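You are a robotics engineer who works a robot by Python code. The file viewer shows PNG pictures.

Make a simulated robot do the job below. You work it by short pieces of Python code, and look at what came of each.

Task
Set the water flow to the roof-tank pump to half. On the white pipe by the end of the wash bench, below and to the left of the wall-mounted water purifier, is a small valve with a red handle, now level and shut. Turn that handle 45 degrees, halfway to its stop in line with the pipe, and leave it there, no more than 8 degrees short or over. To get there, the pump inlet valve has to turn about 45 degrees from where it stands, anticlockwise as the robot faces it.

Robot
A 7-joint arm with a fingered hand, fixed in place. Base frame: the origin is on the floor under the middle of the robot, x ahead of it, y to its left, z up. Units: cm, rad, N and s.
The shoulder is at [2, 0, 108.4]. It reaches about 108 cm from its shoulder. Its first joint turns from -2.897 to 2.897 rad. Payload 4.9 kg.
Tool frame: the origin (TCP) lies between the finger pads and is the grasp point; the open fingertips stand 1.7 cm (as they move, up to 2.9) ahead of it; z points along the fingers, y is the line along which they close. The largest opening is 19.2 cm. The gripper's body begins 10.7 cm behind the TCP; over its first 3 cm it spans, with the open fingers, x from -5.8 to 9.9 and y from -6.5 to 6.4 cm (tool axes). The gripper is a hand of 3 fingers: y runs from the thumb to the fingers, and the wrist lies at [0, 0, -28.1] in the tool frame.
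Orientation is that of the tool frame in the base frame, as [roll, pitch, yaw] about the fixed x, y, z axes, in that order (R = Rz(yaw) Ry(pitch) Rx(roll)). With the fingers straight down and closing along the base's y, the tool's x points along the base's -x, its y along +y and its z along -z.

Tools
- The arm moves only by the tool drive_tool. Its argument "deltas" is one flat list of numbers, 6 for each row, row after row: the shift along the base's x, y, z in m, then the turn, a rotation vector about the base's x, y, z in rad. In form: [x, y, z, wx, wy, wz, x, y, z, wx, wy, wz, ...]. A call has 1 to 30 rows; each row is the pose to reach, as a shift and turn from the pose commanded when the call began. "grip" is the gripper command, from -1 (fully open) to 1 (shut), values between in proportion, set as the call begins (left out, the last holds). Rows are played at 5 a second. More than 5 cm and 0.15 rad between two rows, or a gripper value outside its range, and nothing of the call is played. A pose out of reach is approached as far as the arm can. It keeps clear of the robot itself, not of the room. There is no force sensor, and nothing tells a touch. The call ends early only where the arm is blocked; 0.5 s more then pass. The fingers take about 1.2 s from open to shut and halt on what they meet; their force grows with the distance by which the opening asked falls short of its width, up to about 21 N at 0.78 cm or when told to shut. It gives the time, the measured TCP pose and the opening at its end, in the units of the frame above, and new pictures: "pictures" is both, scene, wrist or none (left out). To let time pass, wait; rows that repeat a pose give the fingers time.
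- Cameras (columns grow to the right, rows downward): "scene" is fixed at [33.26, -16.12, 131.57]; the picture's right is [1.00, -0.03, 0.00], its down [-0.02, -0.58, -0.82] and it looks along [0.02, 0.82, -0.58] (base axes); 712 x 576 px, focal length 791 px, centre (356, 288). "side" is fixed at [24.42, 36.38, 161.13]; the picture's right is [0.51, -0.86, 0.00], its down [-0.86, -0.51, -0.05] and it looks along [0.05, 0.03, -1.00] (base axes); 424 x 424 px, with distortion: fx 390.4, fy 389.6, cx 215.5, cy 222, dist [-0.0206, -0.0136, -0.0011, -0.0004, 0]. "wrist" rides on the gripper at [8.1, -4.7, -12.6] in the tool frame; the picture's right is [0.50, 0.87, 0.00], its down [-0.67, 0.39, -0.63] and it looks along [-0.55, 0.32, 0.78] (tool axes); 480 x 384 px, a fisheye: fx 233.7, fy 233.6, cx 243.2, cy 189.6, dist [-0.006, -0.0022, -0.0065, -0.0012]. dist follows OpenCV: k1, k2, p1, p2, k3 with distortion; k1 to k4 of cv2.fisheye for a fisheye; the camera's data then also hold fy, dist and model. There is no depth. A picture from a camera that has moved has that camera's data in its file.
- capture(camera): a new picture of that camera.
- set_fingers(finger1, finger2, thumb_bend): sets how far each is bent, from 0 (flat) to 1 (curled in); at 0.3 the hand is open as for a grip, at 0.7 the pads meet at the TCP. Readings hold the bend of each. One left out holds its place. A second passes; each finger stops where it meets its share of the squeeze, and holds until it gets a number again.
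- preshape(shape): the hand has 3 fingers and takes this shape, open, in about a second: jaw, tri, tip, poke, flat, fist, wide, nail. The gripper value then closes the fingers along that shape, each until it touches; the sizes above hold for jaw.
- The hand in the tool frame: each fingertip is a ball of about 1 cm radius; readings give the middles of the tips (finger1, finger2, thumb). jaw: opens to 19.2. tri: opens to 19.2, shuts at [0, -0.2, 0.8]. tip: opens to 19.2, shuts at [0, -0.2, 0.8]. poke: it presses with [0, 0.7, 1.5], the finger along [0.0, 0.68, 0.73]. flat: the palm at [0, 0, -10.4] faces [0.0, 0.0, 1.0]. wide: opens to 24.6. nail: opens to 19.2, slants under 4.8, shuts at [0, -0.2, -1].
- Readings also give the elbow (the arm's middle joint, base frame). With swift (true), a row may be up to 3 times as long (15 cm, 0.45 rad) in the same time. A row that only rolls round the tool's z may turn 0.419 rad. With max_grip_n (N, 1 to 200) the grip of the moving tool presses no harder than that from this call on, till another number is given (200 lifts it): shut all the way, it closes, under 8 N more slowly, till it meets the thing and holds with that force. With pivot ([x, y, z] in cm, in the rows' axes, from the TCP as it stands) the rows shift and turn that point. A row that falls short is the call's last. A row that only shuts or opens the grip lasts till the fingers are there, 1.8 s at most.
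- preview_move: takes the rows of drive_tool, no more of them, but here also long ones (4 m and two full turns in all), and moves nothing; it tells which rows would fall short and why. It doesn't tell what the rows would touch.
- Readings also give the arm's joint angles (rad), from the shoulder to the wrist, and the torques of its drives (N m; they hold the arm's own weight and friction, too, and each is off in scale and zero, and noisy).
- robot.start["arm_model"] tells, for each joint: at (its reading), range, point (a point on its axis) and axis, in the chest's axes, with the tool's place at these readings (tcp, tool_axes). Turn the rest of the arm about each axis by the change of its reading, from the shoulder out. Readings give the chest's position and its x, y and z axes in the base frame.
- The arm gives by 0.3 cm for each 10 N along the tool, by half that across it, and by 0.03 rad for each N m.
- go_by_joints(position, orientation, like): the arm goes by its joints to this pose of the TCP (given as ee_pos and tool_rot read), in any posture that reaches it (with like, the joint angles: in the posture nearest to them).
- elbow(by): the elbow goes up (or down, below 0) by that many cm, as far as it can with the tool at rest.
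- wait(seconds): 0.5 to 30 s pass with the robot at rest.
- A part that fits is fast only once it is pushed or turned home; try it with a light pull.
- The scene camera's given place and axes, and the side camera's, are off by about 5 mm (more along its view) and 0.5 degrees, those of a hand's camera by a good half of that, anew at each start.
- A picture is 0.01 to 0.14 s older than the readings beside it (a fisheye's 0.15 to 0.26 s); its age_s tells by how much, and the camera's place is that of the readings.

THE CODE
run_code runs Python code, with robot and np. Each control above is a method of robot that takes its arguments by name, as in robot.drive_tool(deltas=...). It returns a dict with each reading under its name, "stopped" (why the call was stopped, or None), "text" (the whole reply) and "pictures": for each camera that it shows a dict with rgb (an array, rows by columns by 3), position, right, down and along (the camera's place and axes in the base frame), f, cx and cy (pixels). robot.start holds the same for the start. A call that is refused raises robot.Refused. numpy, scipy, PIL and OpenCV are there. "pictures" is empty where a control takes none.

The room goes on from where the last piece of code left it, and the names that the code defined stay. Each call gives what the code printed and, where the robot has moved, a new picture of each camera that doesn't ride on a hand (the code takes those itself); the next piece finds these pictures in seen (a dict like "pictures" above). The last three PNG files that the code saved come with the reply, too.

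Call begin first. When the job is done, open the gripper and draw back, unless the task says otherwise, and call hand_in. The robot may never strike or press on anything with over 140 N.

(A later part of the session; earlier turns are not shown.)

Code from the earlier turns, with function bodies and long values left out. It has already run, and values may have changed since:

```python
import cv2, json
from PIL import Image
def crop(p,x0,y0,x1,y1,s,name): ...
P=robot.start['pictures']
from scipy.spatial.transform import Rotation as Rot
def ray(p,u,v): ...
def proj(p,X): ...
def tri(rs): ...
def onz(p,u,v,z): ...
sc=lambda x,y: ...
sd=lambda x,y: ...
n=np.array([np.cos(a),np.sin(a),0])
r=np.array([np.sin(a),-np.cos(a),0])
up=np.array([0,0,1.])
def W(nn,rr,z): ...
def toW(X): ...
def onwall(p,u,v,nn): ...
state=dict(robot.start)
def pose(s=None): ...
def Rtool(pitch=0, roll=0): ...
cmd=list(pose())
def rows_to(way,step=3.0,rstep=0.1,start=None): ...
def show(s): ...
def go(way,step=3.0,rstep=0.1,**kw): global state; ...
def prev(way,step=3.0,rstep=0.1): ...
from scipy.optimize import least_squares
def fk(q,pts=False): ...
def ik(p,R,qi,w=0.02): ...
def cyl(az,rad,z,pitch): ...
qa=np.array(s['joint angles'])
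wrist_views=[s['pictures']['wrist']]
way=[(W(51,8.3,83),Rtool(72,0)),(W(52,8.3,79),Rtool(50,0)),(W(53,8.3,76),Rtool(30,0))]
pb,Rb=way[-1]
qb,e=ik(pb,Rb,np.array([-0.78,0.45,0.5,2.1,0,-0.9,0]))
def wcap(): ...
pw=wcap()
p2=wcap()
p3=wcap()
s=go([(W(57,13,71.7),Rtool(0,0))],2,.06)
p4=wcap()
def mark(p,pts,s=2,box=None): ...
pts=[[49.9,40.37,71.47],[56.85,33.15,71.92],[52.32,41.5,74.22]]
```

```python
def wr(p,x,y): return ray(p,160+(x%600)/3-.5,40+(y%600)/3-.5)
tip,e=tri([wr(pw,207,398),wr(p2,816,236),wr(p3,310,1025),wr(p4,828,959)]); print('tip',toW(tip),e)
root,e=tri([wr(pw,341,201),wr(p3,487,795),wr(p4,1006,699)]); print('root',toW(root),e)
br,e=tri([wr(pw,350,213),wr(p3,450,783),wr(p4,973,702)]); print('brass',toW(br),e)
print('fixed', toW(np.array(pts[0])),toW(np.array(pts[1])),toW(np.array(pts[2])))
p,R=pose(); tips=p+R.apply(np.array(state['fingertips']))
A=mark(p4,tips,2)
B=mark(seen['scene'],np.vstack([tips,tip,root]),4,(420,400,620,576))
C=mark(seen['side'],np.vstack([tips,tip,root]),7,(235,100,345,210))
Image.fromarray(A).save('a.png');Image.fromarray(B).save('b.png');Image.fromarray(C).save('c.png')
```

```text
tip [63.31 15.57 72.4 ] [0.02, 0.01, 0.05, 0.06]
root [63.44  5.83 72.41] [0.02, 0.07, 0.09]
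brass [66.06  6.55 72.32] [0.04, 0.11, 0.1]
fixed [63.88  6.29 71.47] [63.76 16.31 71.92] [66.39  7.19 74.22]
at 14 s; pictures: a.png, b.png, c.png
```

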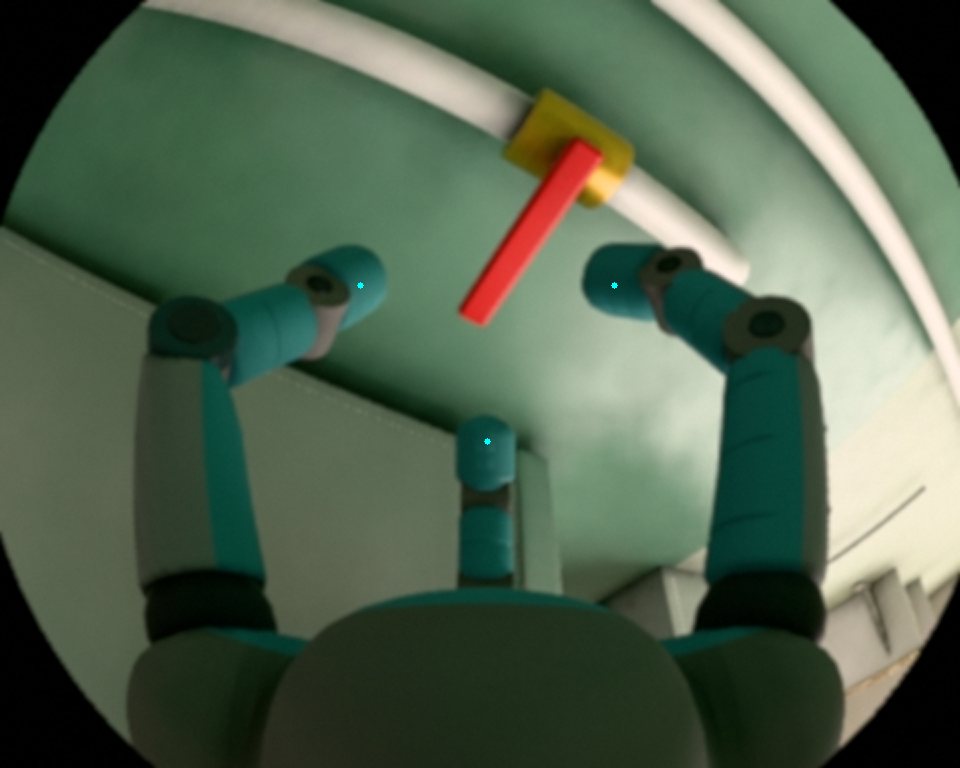

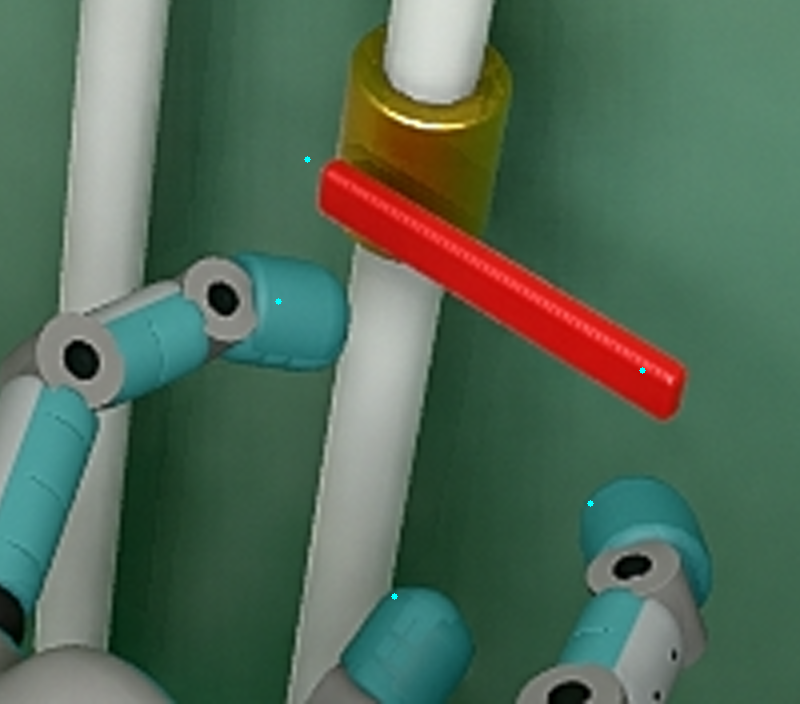

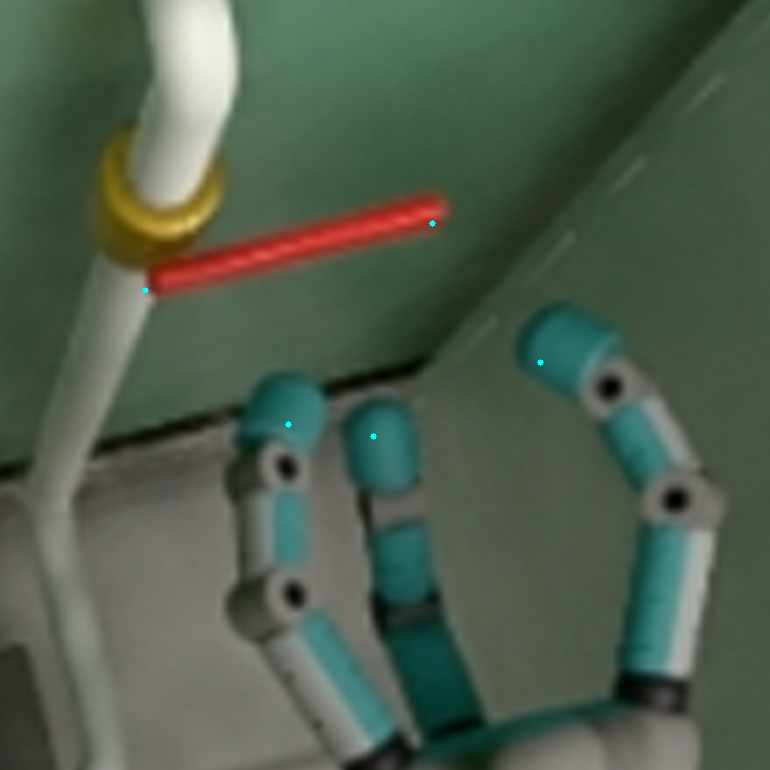

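```python
from scipy.spatial import ConvexHull
def redcont(p,near,rad=90,S=4):
    im=p['rgb'].astype(np.float32)
    red=(im[...,0]-im[...,1])/(im[...,0]+im[...,1]+20)
    d=im[...,0]-im[...,1]
    u,v=proj(p,near)[0]
    yy,xx=np.mgrid[:d.shape[0],:d.shape[1]]
    roi=np.hypot(xx-u,yy-v)<rad
    hi=np.median(d[roi&(red>0.45)&(d>60)]); 
    D=cv2.resize(d*roi,None,fx=S,fy=S,interpolation=cv2.INTER_CUBIC)
    m=(D>(hi-25)/2).astype(np.uint8)
    cs,_=cv2.findContours(m,cv2.RETR_EXTERNAL,cv2.CHAIN_APPROX_NONE)
    c=max(cs,key=cv2.contourArea)[:,0,:].astype(float)
    return ((c+.5)/S-.5)[::3]
def boxpts(g,th):
    nc,rp,zp,b,L,w,t,yaw=g
    nn=Rot.from_rotvec(up*yaw).apply(n); rr=Rot.from_rotvec(up*yaw).apply(r)
    e1=np.cos(th)*rr+np.sin(th)*up; e2=-np.sin(th)*rr+np.cos(th)*up
    c=W(nc,rp,zp); k=0.08
    out=[]
    for s1 in (-1,1):
      for s2 in (-1,1):
        for s3 in (-1,1):
            for j in range(3):
                out.append(c+e1*((L if s1>0 else -b)-s1*k*(j!=0))+e2*s2*(w/2-k*(j!=1))+nn*s3*(t/2-k*(j!=2)))
    return np.array(out)
def norm_xy(p,uv):
    # to an ideal pinhole looking at the valve
    o=np.array(p['position']); z=W(63.5,10,74)-o; z/=np.linalg.norm(z); x=np.cross(p['down'],z); x/=np.linalg.norm(x); y=np.cross(z,x)
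    D=np.array([ray(p,*q)[1] for q in uv]); return (o,x,y,z),np.stack([D@x/(D@z),D@y/(D@z)],1)*p['f']
def resid(p,fr,xy,g,th,off=(0,0)):
    o,x,y,z=fr; X=boxpts(g,th)-o; q=np.stack([X@x/(X@z),X@y/(X@z)],1)*p['f']+np.array(off)
    H=ConvexHull(q).equations
    return (xy@H[:,:2].T+H[:,2]).max(1)
views=[pw,p2,p4,P['scene'],P['side']]
data=[(p,)+norm_xy(p,redcont(p,W(63.5,10.5,72.4))) for p in views]
def F(x):
    g=[x[0],6.55,x[1],x[2],x[3],x[4],x[5],x[6]]
    out=[]
    for i,(p,fr,xy) in enumerate(data):
        off=(0,0) if i<3 else x[8+2*(i-3):10+2*(i-3)]
        out.append(resid(p,fr,xy,g,x[7],off))
    return np.concatenate(out)
sol=least_squares(F,[63.5,72.4,0.75,9,1.3,0.8,0,0,8,5,2,-2],loss='soft_l1',f_scale=0.3)
x=sol.x; print(x,'yaw deg',np.degrees(x[6]),'theta deg',np.degrees(x[7]),'rms',np.sqrt(np.mean(F(x)**2)))
G=[x[0],6.55,x[1],x[2],x[3],x[4],x[5],x[6]]; offs=dict(scene=x[8:10],side=x[10:12],wrist=np.zeros(2))
# pipe axis: scan the white pipe below the valve
for zz in (64,66,68):
    rs=[]
    for p in (pw,p2,p3,p4):
        rr=np.linspace(3.8,9.3,221); uv=proj(p,[W(66.1,k,zz) for k in rr]).astype(np.float32)
        val=cv2.remap(p['rgb'][...,0].astype(np.float32),uv[None,:,0],uv[None,:,1],cv2.INTER_CUBIC)[0]
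        gr=np.gradient(cv2.GaussianBlur(val[None],(0,0),3)[0])
        rs.append((round(rr[gr.argmax()],2),round(rr[gr.argmin()],2)))
    print(zz,[(float(round((u+v)/2,2)),float(round(v-u,2))) for u,v in rs])
```

```text
[63.18 72.43  0.75  8.99  1.38  0.75  0.01 -0.    7.32  4.65  0.97 -1.91] yaw deg 0.7157940083138009 theta deg -0.2493326788854314 rms 0.4084976645193911
64 [(6.74, 2.48), (7.62, 0.65), (6.68, 2.45), (6.7, 2.45)]
66 [(6.72, 2.45), (7.16, 1.57), (6.68, 2.45), (6.7, 2.45)]
68 [(6.72, 2.45), (6.72, 2.47), (6.66, 2.43), (6.69, 2.42)]
at 14 s; pictures: none, as the robot has not moved
```

```python
G[1]=6.7; G[3]=0.9; G[4]=8.84
PIV=W(63.25,6.7,72.43)
s=go([(W(58,12.7,73.2),Rtool(0,0))],1,.06,grip=0.45)
s=go([(W(60,12.7,73.2),Rtool(0,0))],0.7,.06)
p5=wcap()
def tipsW(s=None):
    p,R=pose(s); return np.array([toW(t) for t in p+R.apply(np.array((s or state)['fingertips']))])
print(tipsW())
def pics(pwr=None):
    c=robot.capture(camera='scene')['pictures']['scene']; d=robot.capture(camera='side')['pictures']['side']
    A=np.array(Image.fromarray(c['rgb']).crop((450,340,650,540)).resize((700,700),Image.BICUBIC))
    B=np.array(Image.fromarray(d['rgb']).crop((235,90,335,190)).resize((700,700),Image.BICUBIC))
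    Image.fromarray(np.hstack([A,B])).save('b.png')
    if pwr is not None: crop(pwr,110,20,370,280,4,'c.png')
    return c,d
_=pics(p5)
```

```text
t 14.7 stopped None TCPw [57.78 12.78 73.4 ] open 5.84 bend [0.58, 0.58, 0.58] elbowW [ 28.35   5.85 115.65]
  q [-0.621, 0.618, 1.143, 1.449, -0.155, -1.635, -0.012] tau [-0.57, -28.26, -7.51, -5.05, -0.14, -2.06, 0.22] tips [[3.43, 1.99, 0.79], [-3.34, 1.97, 0.87], [0.02, -3.8, 0.75]]
  err [-0.22  0.08  0.2 ] [-0.17  0.01 -0.18]
t 15.8 stopped None TCPw [59.75 12.7  73.26] open 5.32 bend [0.59, 0.59, 0.59] elbowW [ 28.85   5.38 115.64]
  q [-0.635, 0.644, 1.119, 1.407, -0.141, -1.597, -0.005] tau [-0.43, -29.57, -7.82, -5.36, -0.08, -2.05, 0.18] tips [[3.12, 1.8, 0.83], [-3.19, 1.76, 0.84], [-0.03, -3.62, 0.83]]
  err [-0.25  0.    0.06] [-0.17  0.01 -0.18]
[[60.59  9.58 75.05]
 [60.58 15.89 75.02]
 [60.57 12.74 69.64]]
at 16 s; pictures: scene, side, b.png, c.png
```

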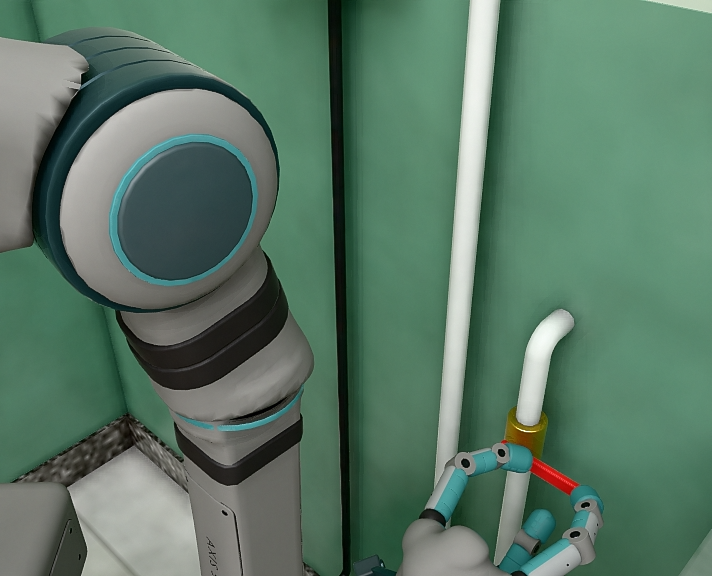

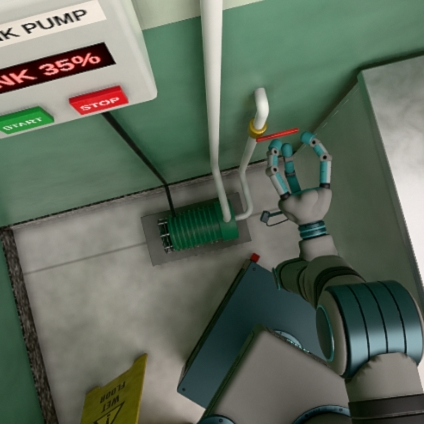

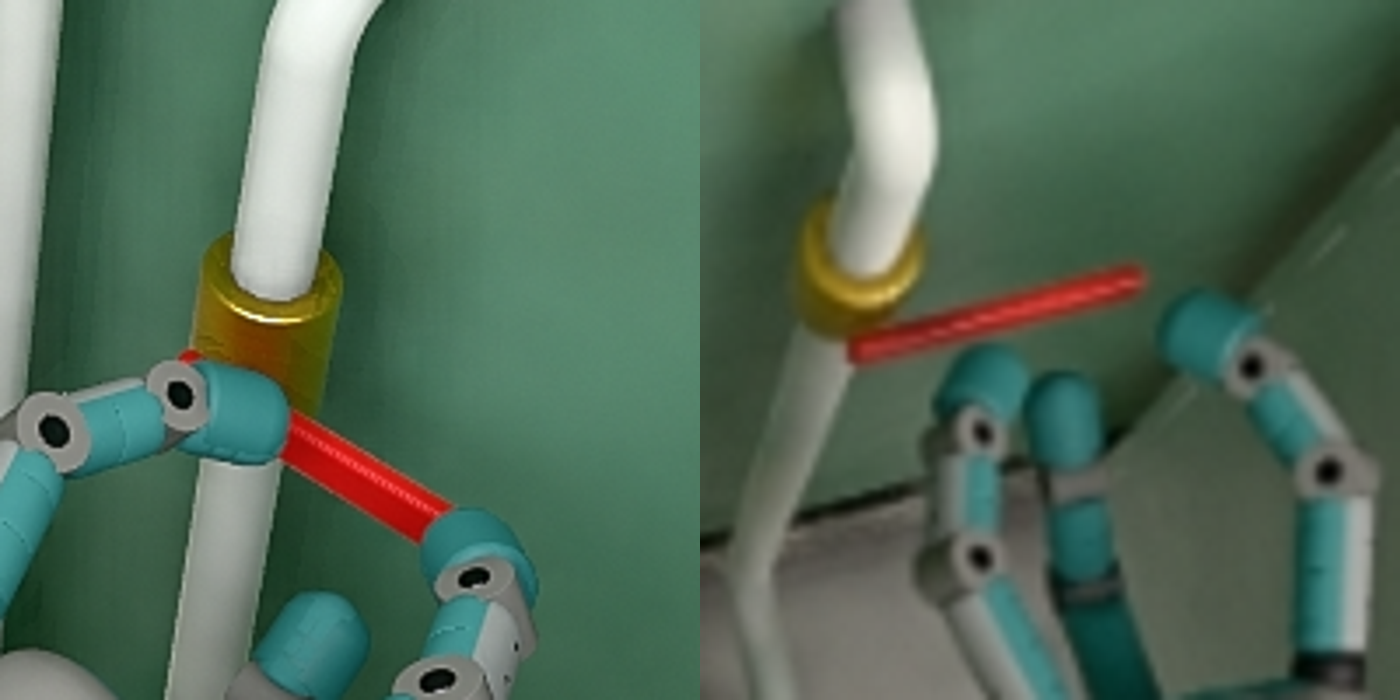

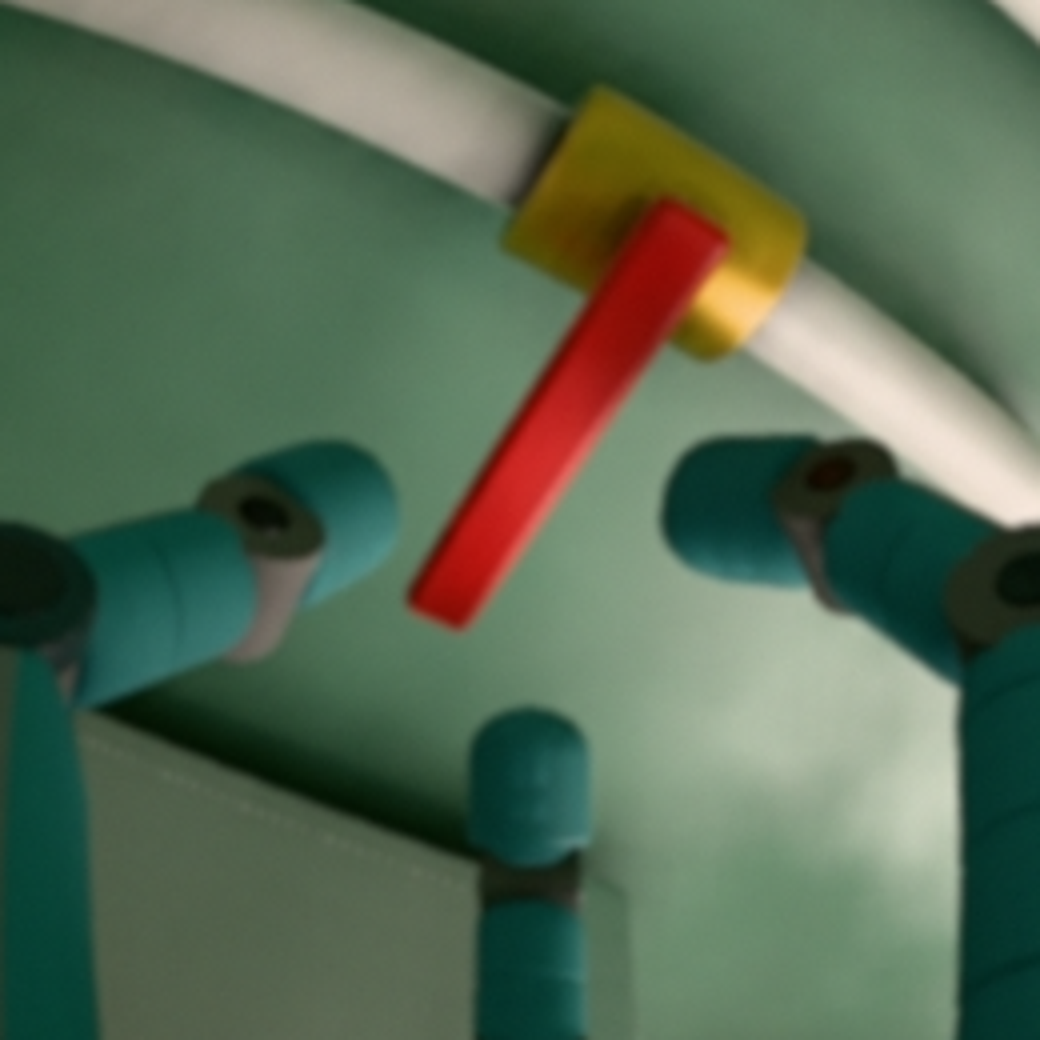

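```python
s=go([(W(62.85,12.5,73.0),Rtool(0,0))],0.5,.06)
p6=wcap(); print(tipsW())
_=pics(p6)
```

```text
t 17.8 stopped None TCPw [62.77 12.53 72.98] open 5.32 bend [0.59, 0.59, 0.59] elbowW [ 29.27   4.93 114.93]
  q [-0.653, 0.681, 1.084, 1.347, -0.124, -1.541, 0.002] tau [0.07, -32.16, -8.37, -5.85, -0.16, -2.03, 0.2] tips [[3.12, 1.8, 0.83], [-3.19, 1.76, 0.84], [-0.03, -3.62, 0.83]]
  err [-0.08  0.03 -0.02] [-0.17  0.01 -0.18]
[[63.61  9.41 74.77]
 [63.6  15.72 74.74]
 [63.59 12.57 69.36]]
at 18 s; pictures: scene, side, b.png, c.png
```

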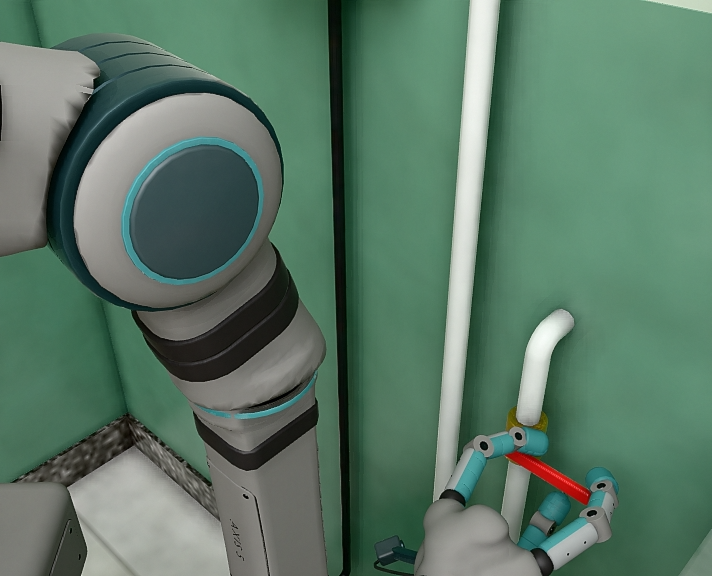

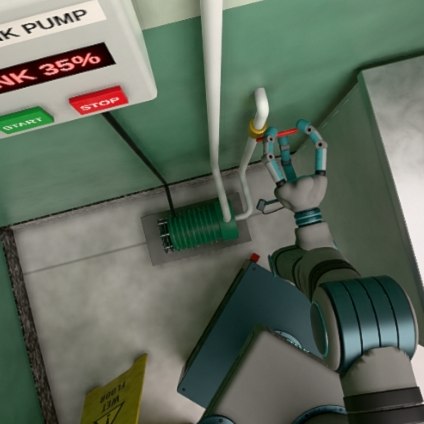

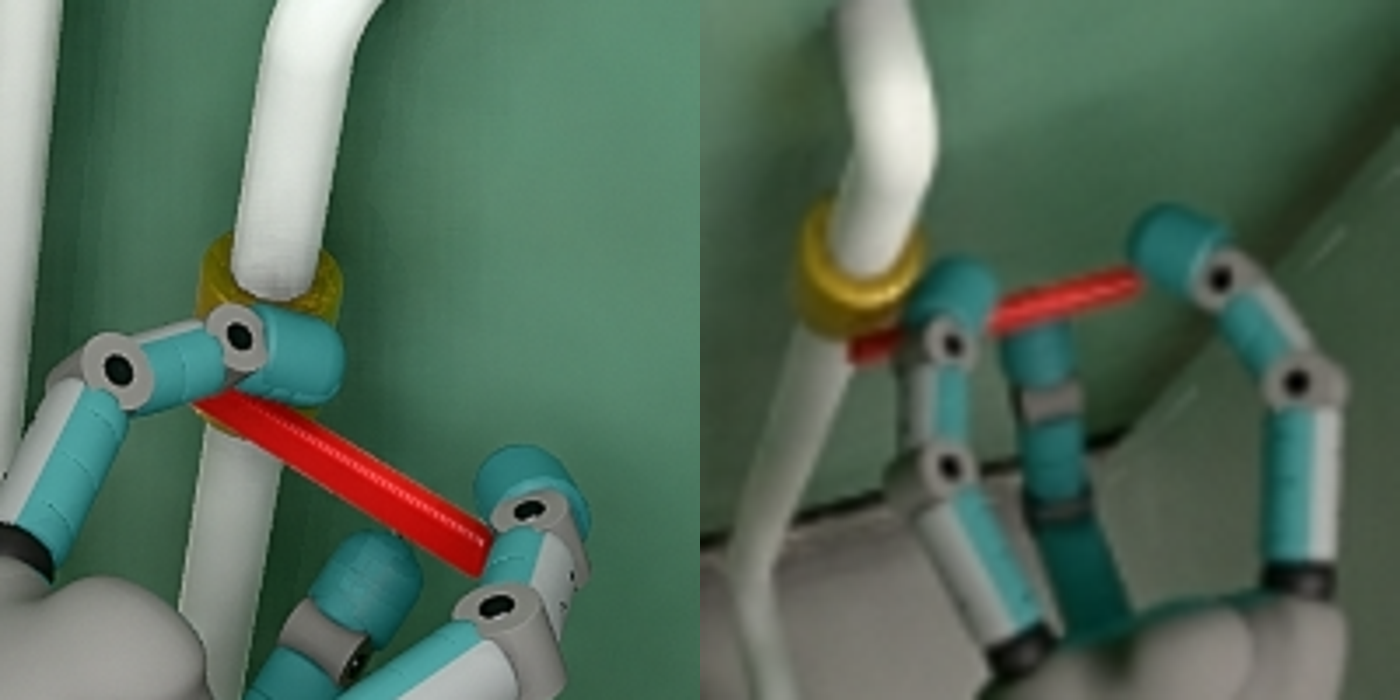

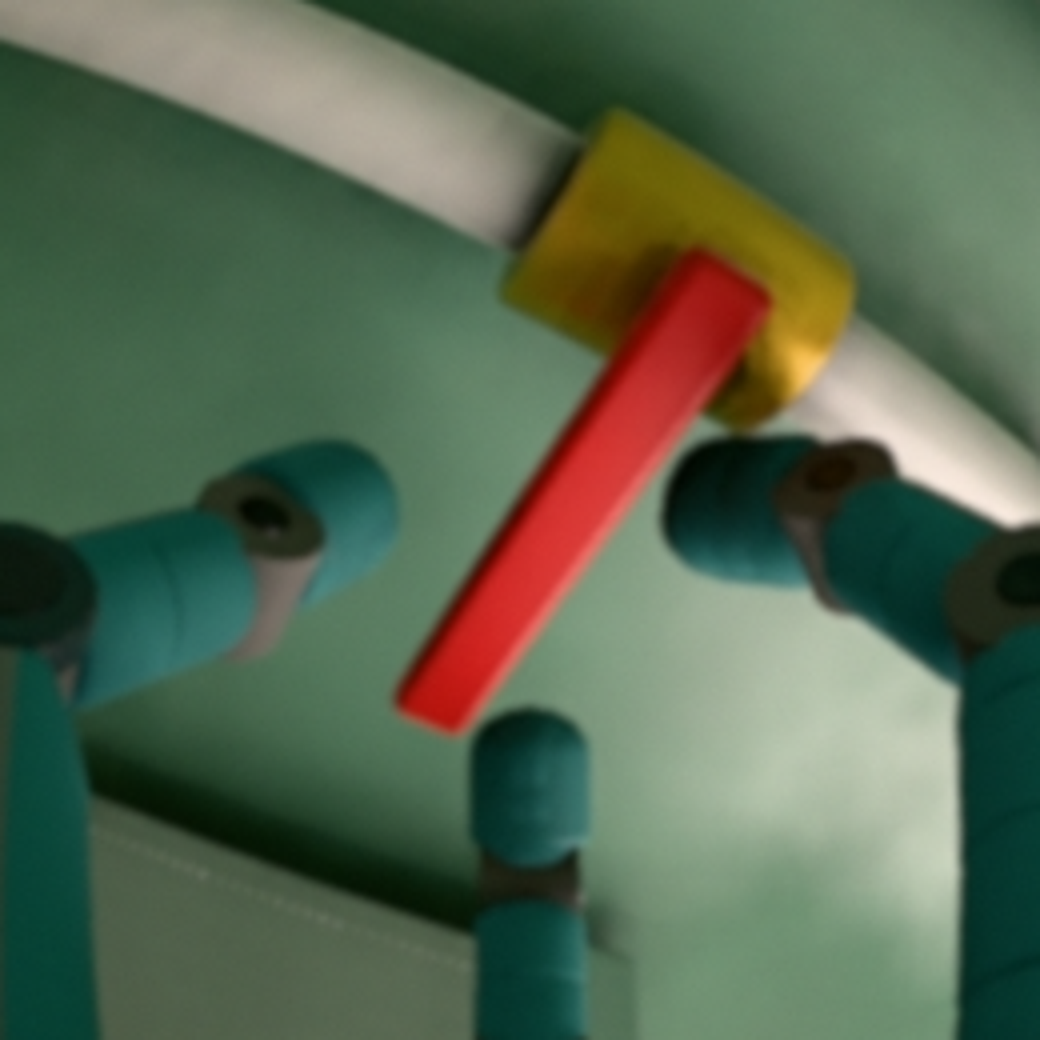

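```python
s=go([(cmd[0],cmd[1])],grip=0.68)
s=go([(cmd[0],cmd[1])],grip=1.0,max_grip_n=7)
state=robot.wait(seconds=1.0); show(state)
p7=wcap(); print(tipsW())
_=pics(p7)
```

```text
t 19.6 stopped None TCPw [62.75 12.53 73.02] open 3.14 bend [0.67, 0.67, 0.63] elbowW [ 29.27   4.93 114.93]
  q [-0.653, 0.679, 1.084, 1.349, -0.124, -1.541, 0.002] tau [-0.55, -30.42, -7.81, -5.88, -0.14, -1.6, 0.19] tips [[1.63, 1.14, 0.51], [-1.46, 1.1, 0.43], [-0.04, -2.21, 0.59]]
  err [-0.1   0.03  0.02] [-0.17  0.01 -0.18]
t 20.3 stopped None TCPw [62.74 12.53 73.01] open 2.91 bend [0.67, 0.67, 0.64] elbowW [ 29.27   4.93 114.93]
  q [-0.653, 0.679, 1.084, 1.349, -0.124, -1.541, 0.002] tau [-0.37, -30.87, -7.88, -5.58, -0.2, -1.59, 0.18] tips [[1.5, 0.97, 0.47], [-1.51, 0.96, 0.57], [0.02, -2.06, 0.66]]
  err [-0.11  0.03  0.01] [-0.17  0.01 -0.18]
t 21.3 stopped None TCPw [62.7  12.53 73.01] open 2.71 bend [0.67, 0.67, 0.64] elbowW [ 29.27   4.93 114.93]
  q [-0.653, 0.679, 1.086, 1.349, -0.122, -1.541, 0.002] tau [-0.71, -30.53, -8.14, -6.0, -0.26, -1.38, 0.18] tips [[1.5, 0.97, 0.47], [-1.51, 0.96, 0.57], [0.01, -2.07, 0.69]]
[[63.17 11.03 73.98]
 [63.26 14.04 73.97]
 [63.38 12.53 70.94]]
at 22 s; pictures: scene, side, b.png, c.png
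```

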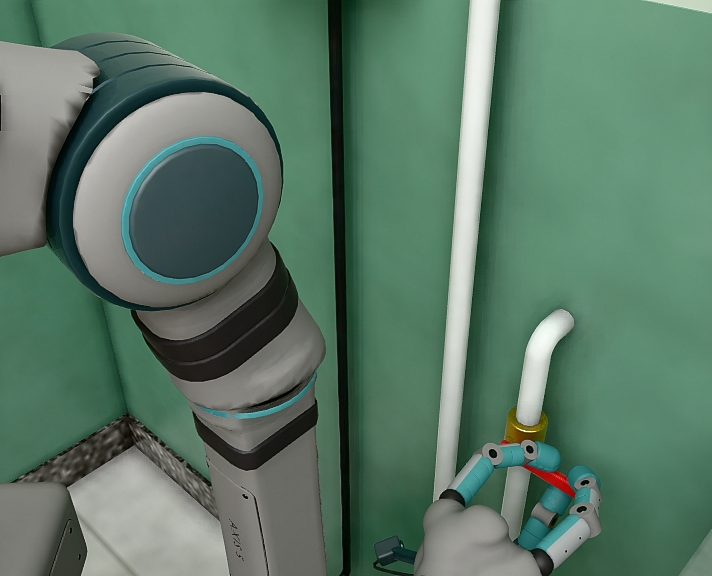

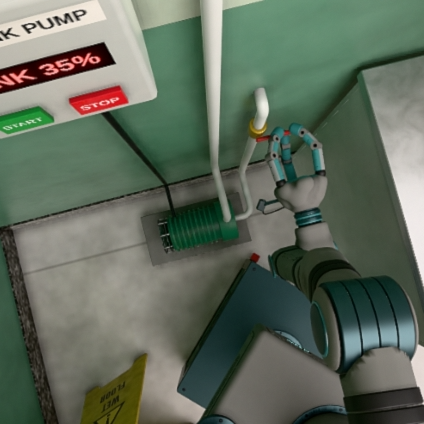

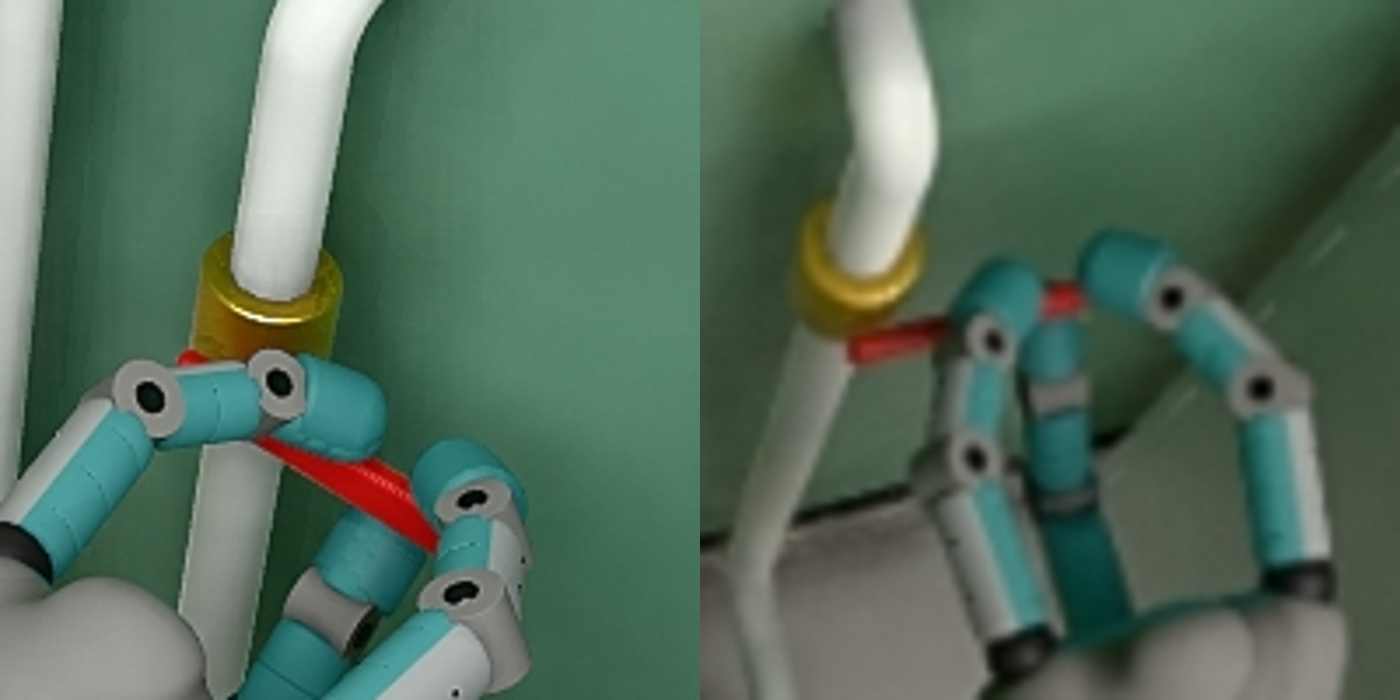

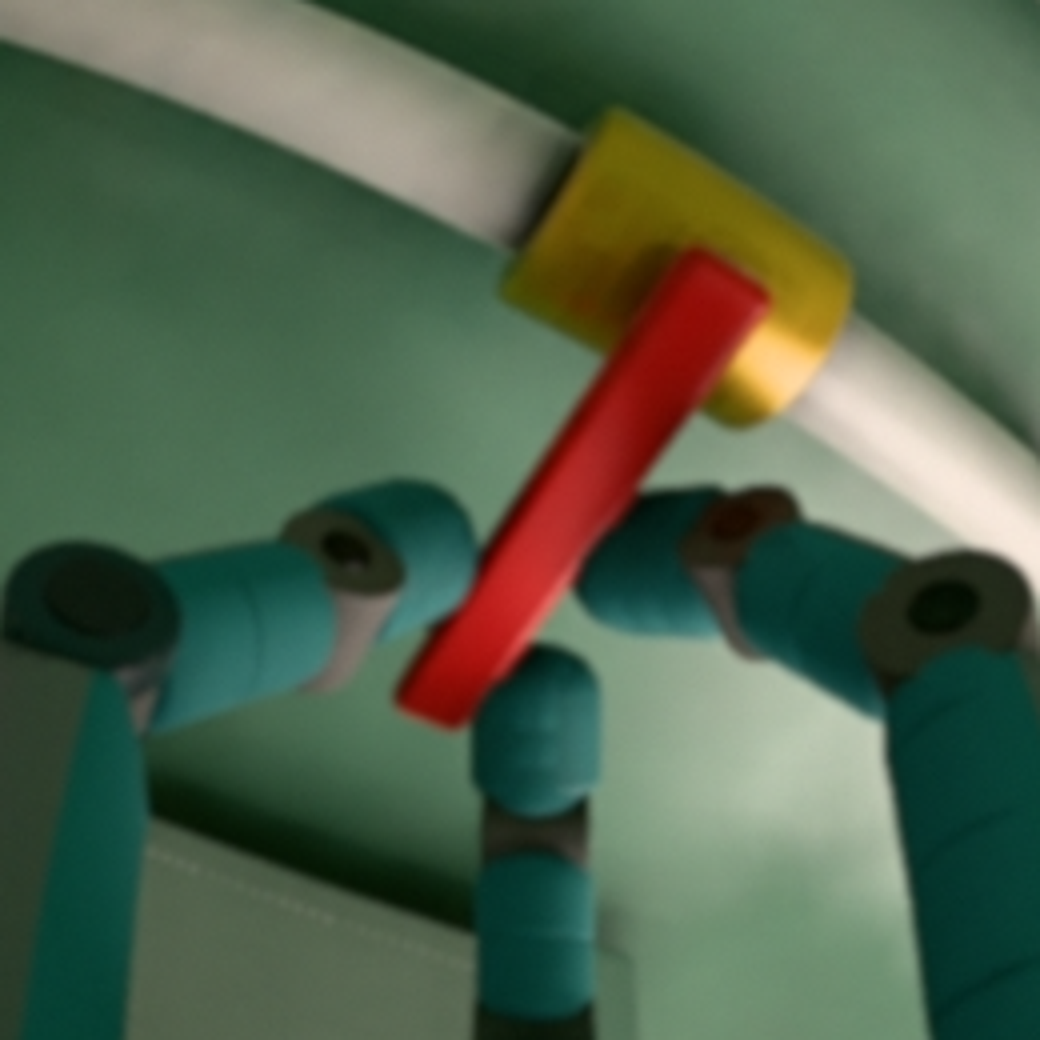

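```python
GP,GR=cmd[0].copy(),cmd[1]
def arc(deg):
    Q=Rot.from_rotvec(-n*np.radians(deg)); return (PIV+Q.apply(GP-PIV),Q*GR)
def measure(p,name,guess,free=False):
    th0=np.radians(guess); c=PIV+4*(np.cos(th0)*r+np.sin(th0)*up)
    fr,xy=norm_xy(p,redcont(p,c,rad=120 if name=='wrist' else 80))
    if free:
        f=lambda x:resid(p,fr,xy,G,x[0],offs[name]+x[1:]); x0=[th0,0,0]
    else:
        f=lambda x:resid(p,fr,xy,G,x[0],offs[name]); x0=[th0]
    s1=least_squares(f,x0,loss='soft_l1',f_scale=1.0)
    s2=least_squares(f,s1.x,loss='cauchy',f_scale=0.5)
    return round(float(np.degrees(s2.x[0])),1),round(float(np.median(abs(s2.fun))),2),s2.x[1:]
print('before',measure(p7,'wrist',0),measure(p7,'wrist',0,True))
s=go([arc(0)],grip=1.0,max_grip_n=14)
s=go([arc(d) for d in np.arange(1.5,12.1,1.5)])
p8=wcap(); print(tipsW())
print('after',measure(p8,'wrist',12),measure(p8,'wrist',12,True))
_=pics(p8)
```

```text
before (1.4, 0.92, array([], dtype=float64)) (0.8, 0.82, array([ 1.37, -0.39]))
t 22.5 stopped None TCPw [62.74 12.53 73.02] open 2.67 bend [0.68, 0.68, 0.64] elbowW [ 29.27   4.93 114.93]
  q [-0.653, 0.679, 1.084, 1.349, -0.124, -1.541, 0.002] tau [-0.1, -31.07, -7.87, -5.37, -0.32, -1.44, 0.25] tips [[1.43, 1.02, 0.49], [-1.45, 0.98, 0.53], [-0.08, -1.99, 0.58]]
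  err [-0.11  0.03  0.02] [-0.17  0.01 -0.18]
t 24.6 stopped None TCPw [62.72 12.3  74.04] open 2.54 bend [0.68, 0.69, 0.64] elbowW [ 29.38   5.06 116.06]
  q [-0.656, 0.641, 1.089, 1.377, -0.124, -1.536, -0.199] tau [-0.07, -33.63, -9.69, -8.03, 0.2, -3.34, 0.07] tips [[1.42, 0.87, 0.48], [-1.44, 0.71, 0.53], [0.0, -2.22, 0.63]]
  err [-0.13  0.05 -0.15] [ 0.3   0.31 -0.01]
[[63.2  10.74 74.61]
 [63.25 13.57 75.02]
 [63.35 12.75 71.87]]
after (8.6, 1.72, array([], dtype=float64)) (9.2, 0.87, array([ 0.78, -2.44]))
at 25 s; pictures: scene, side, b.png, c.png
```

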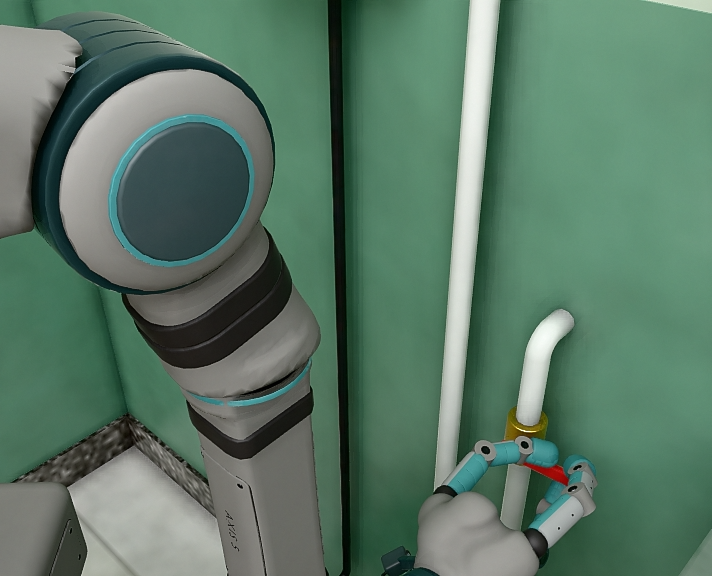

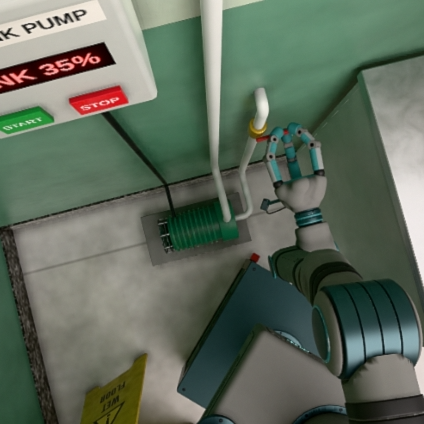

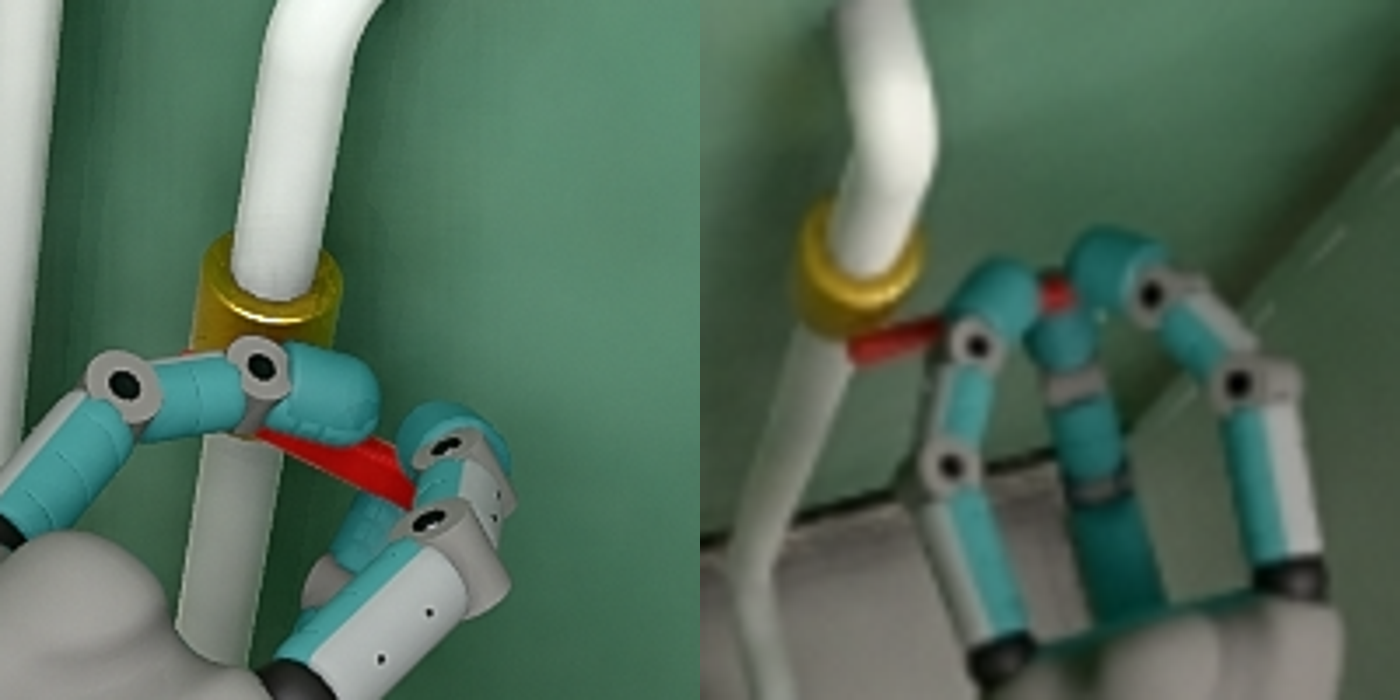

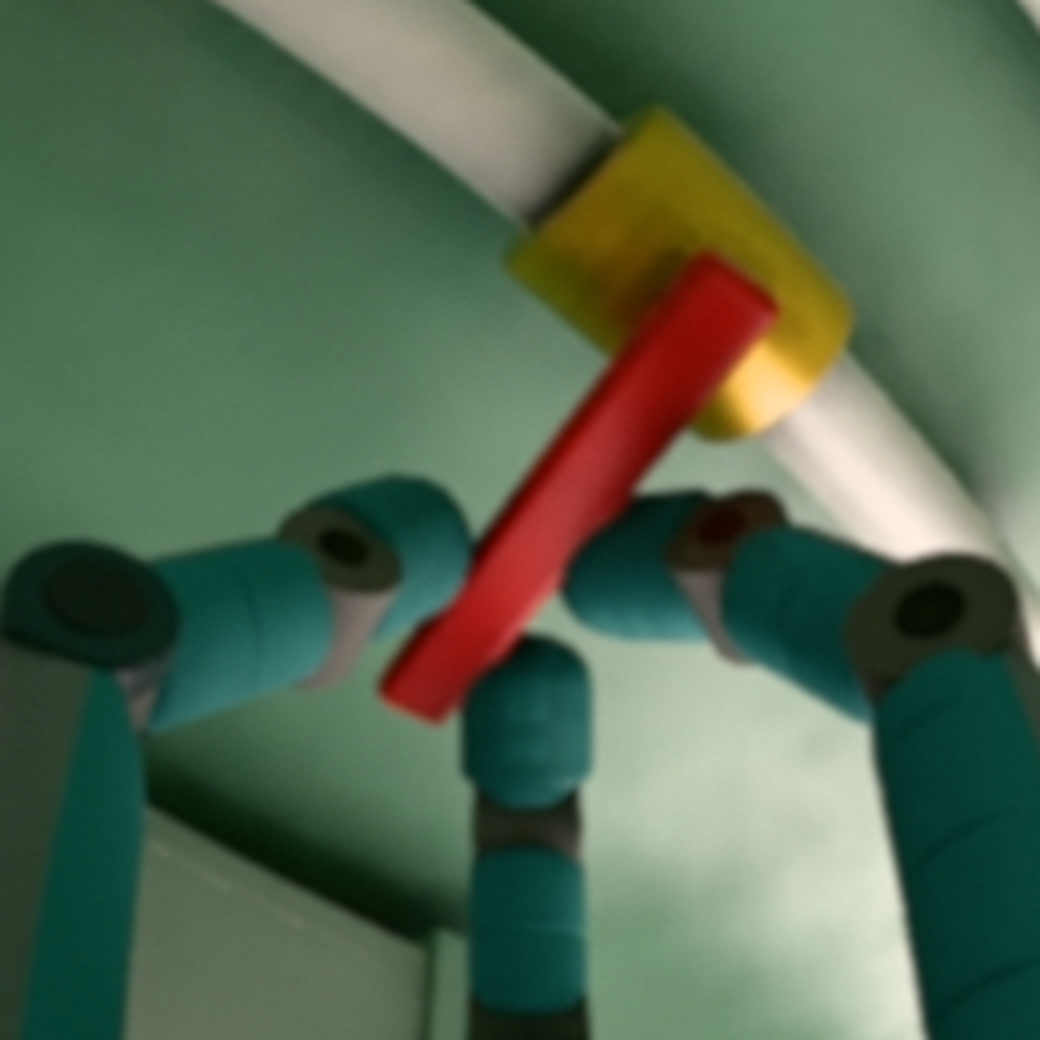

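```python
s=go([arc(d) for d in np.arange(13.5,39.1,1.5)])
p9=wcap(); print(tipsW())
print('after',measure(p9,'wrist',36),measure(p9,'wrist',36,True))
_=pics(p9)
```

```text
t 29.0 stopped None TCPw [62.64 10.98 76.37] open 2.46 bend [0.68, 0.69, 0.64] elbowW [ 28.47   3.85 118.36]
  q [-0.7, 0.555, 1.098, 1.44, -0.075, -1.522, -0.67] tau [-1.66, -32.2, -10.32, -8.5, -0.71, -2.8, 0.05] tips [[1.31, 0.93, 0.48], [-1.44, 0.71, 0.53], [0.0, -2.22, 0.63]]
  err [-0.21  0.13 -0.15] [ 0.24  0.31 -0.17]
[[63.12  9.38 76.28]
 [63.17 11.67 77.82]
 [63.26 12.37 74.63]]
after (35.5, 0.51, array([], dtype=float64)) (35.7, 0.57, array([-0.23, -0.18]))
at 30 s; pictures: scene, side, b.png, c.png
```

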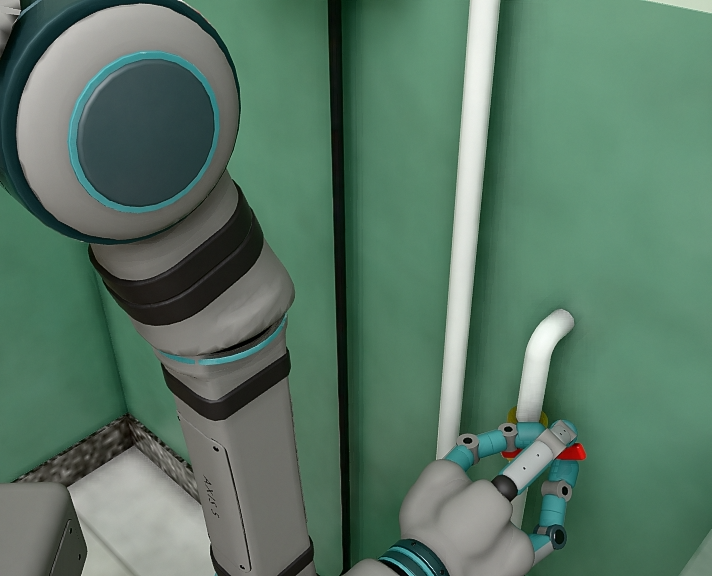

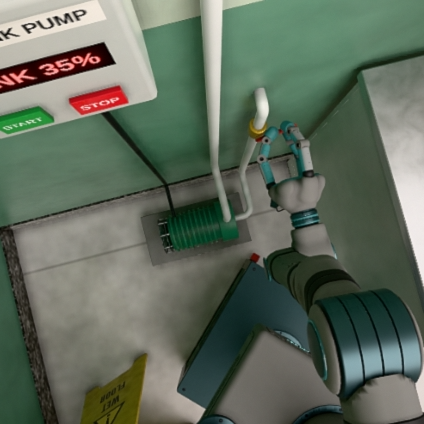

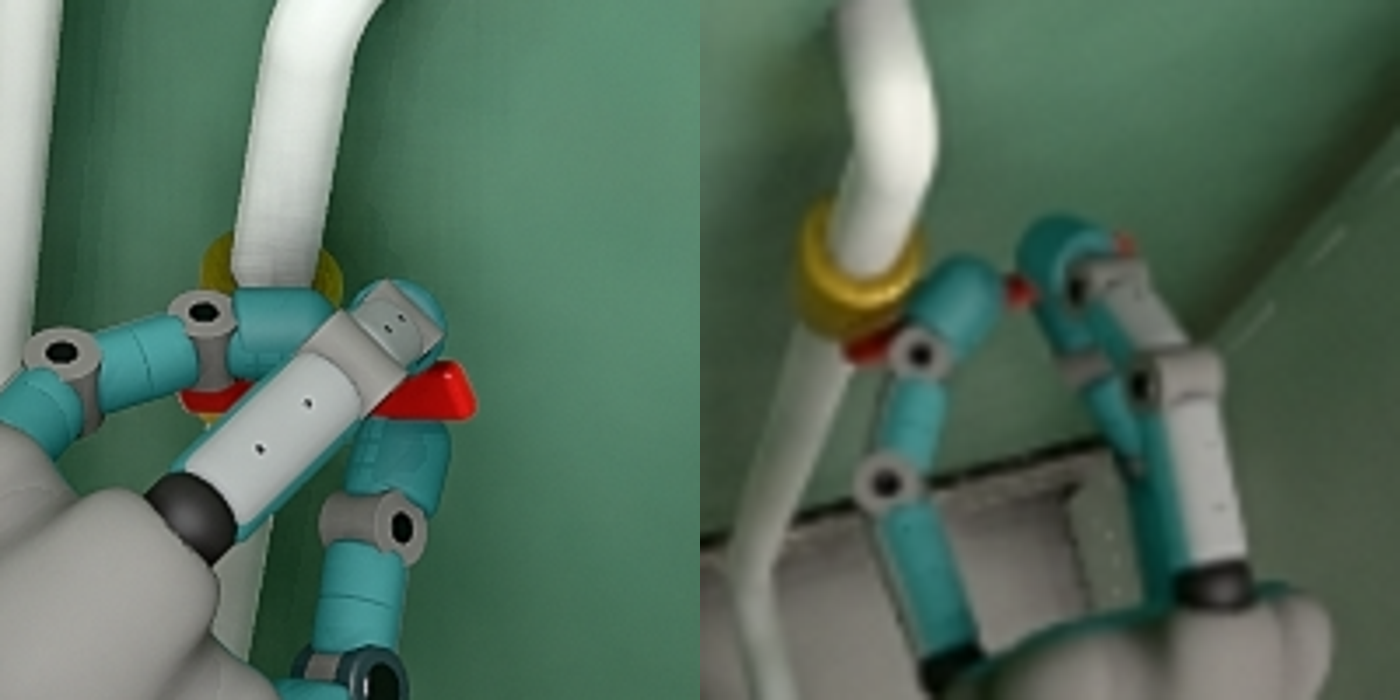

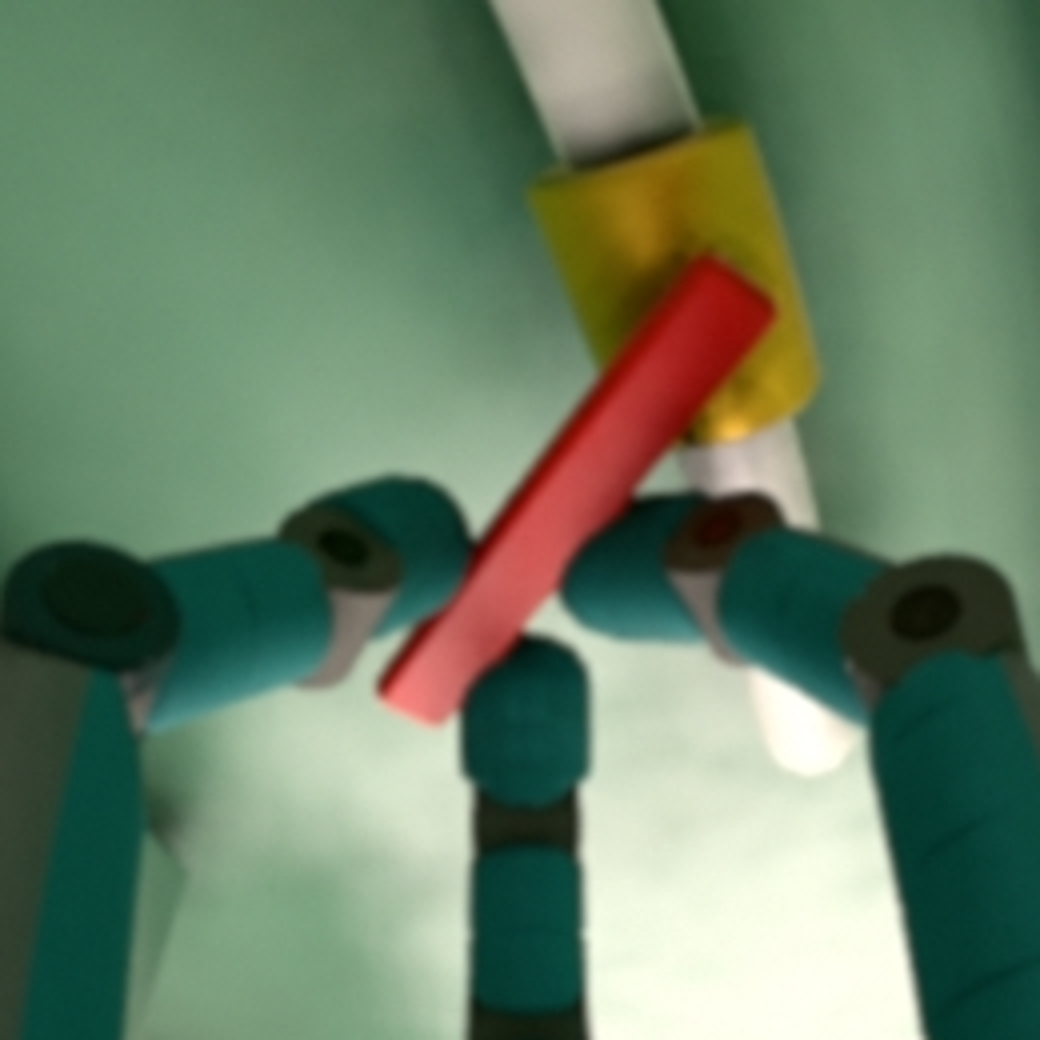

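```python
s=go([arc(d) for d in list(np.arange(40,48.1,1.0))+[48.3]])
p10=wcap(); print(tipsW())
print('after',measure(p10,'wrist',45),measure(p10,'wrist',45,True))
_=pics(p10)
```

```text
t 31.9 stopped None TCPw [62.65 10.13 77.04] open 2.46 bend [0.69, 0.69, 0.64] elbowW [ 28.56   2.91 118.75]
  q [-0.717, 0.534, 1.098, 1.456, -0.059, -1.518, -0.836] tau [-2.11, -32.03, -10.34, -8.9, -1.01, -2.43, 0.04] tips [[1.31, 0.93, 0.48], [-1.44, 0.71, 0.53], [0.0, -2.22, 0.63]]
  err [-0.2  -0.01 -0.1 ] [0.1  0.06 0.02]
[[63.13  8.56 76.68]
 [63.18 10.56 78.59]
 [63.28 11.78 75.56]]
after (43.7, 0.46, array([], dtype=float64)) (44.1, 0.45, array([-0.17, -0.49]))
at 32 s; pictures: scene, side, b.png, c.png
```

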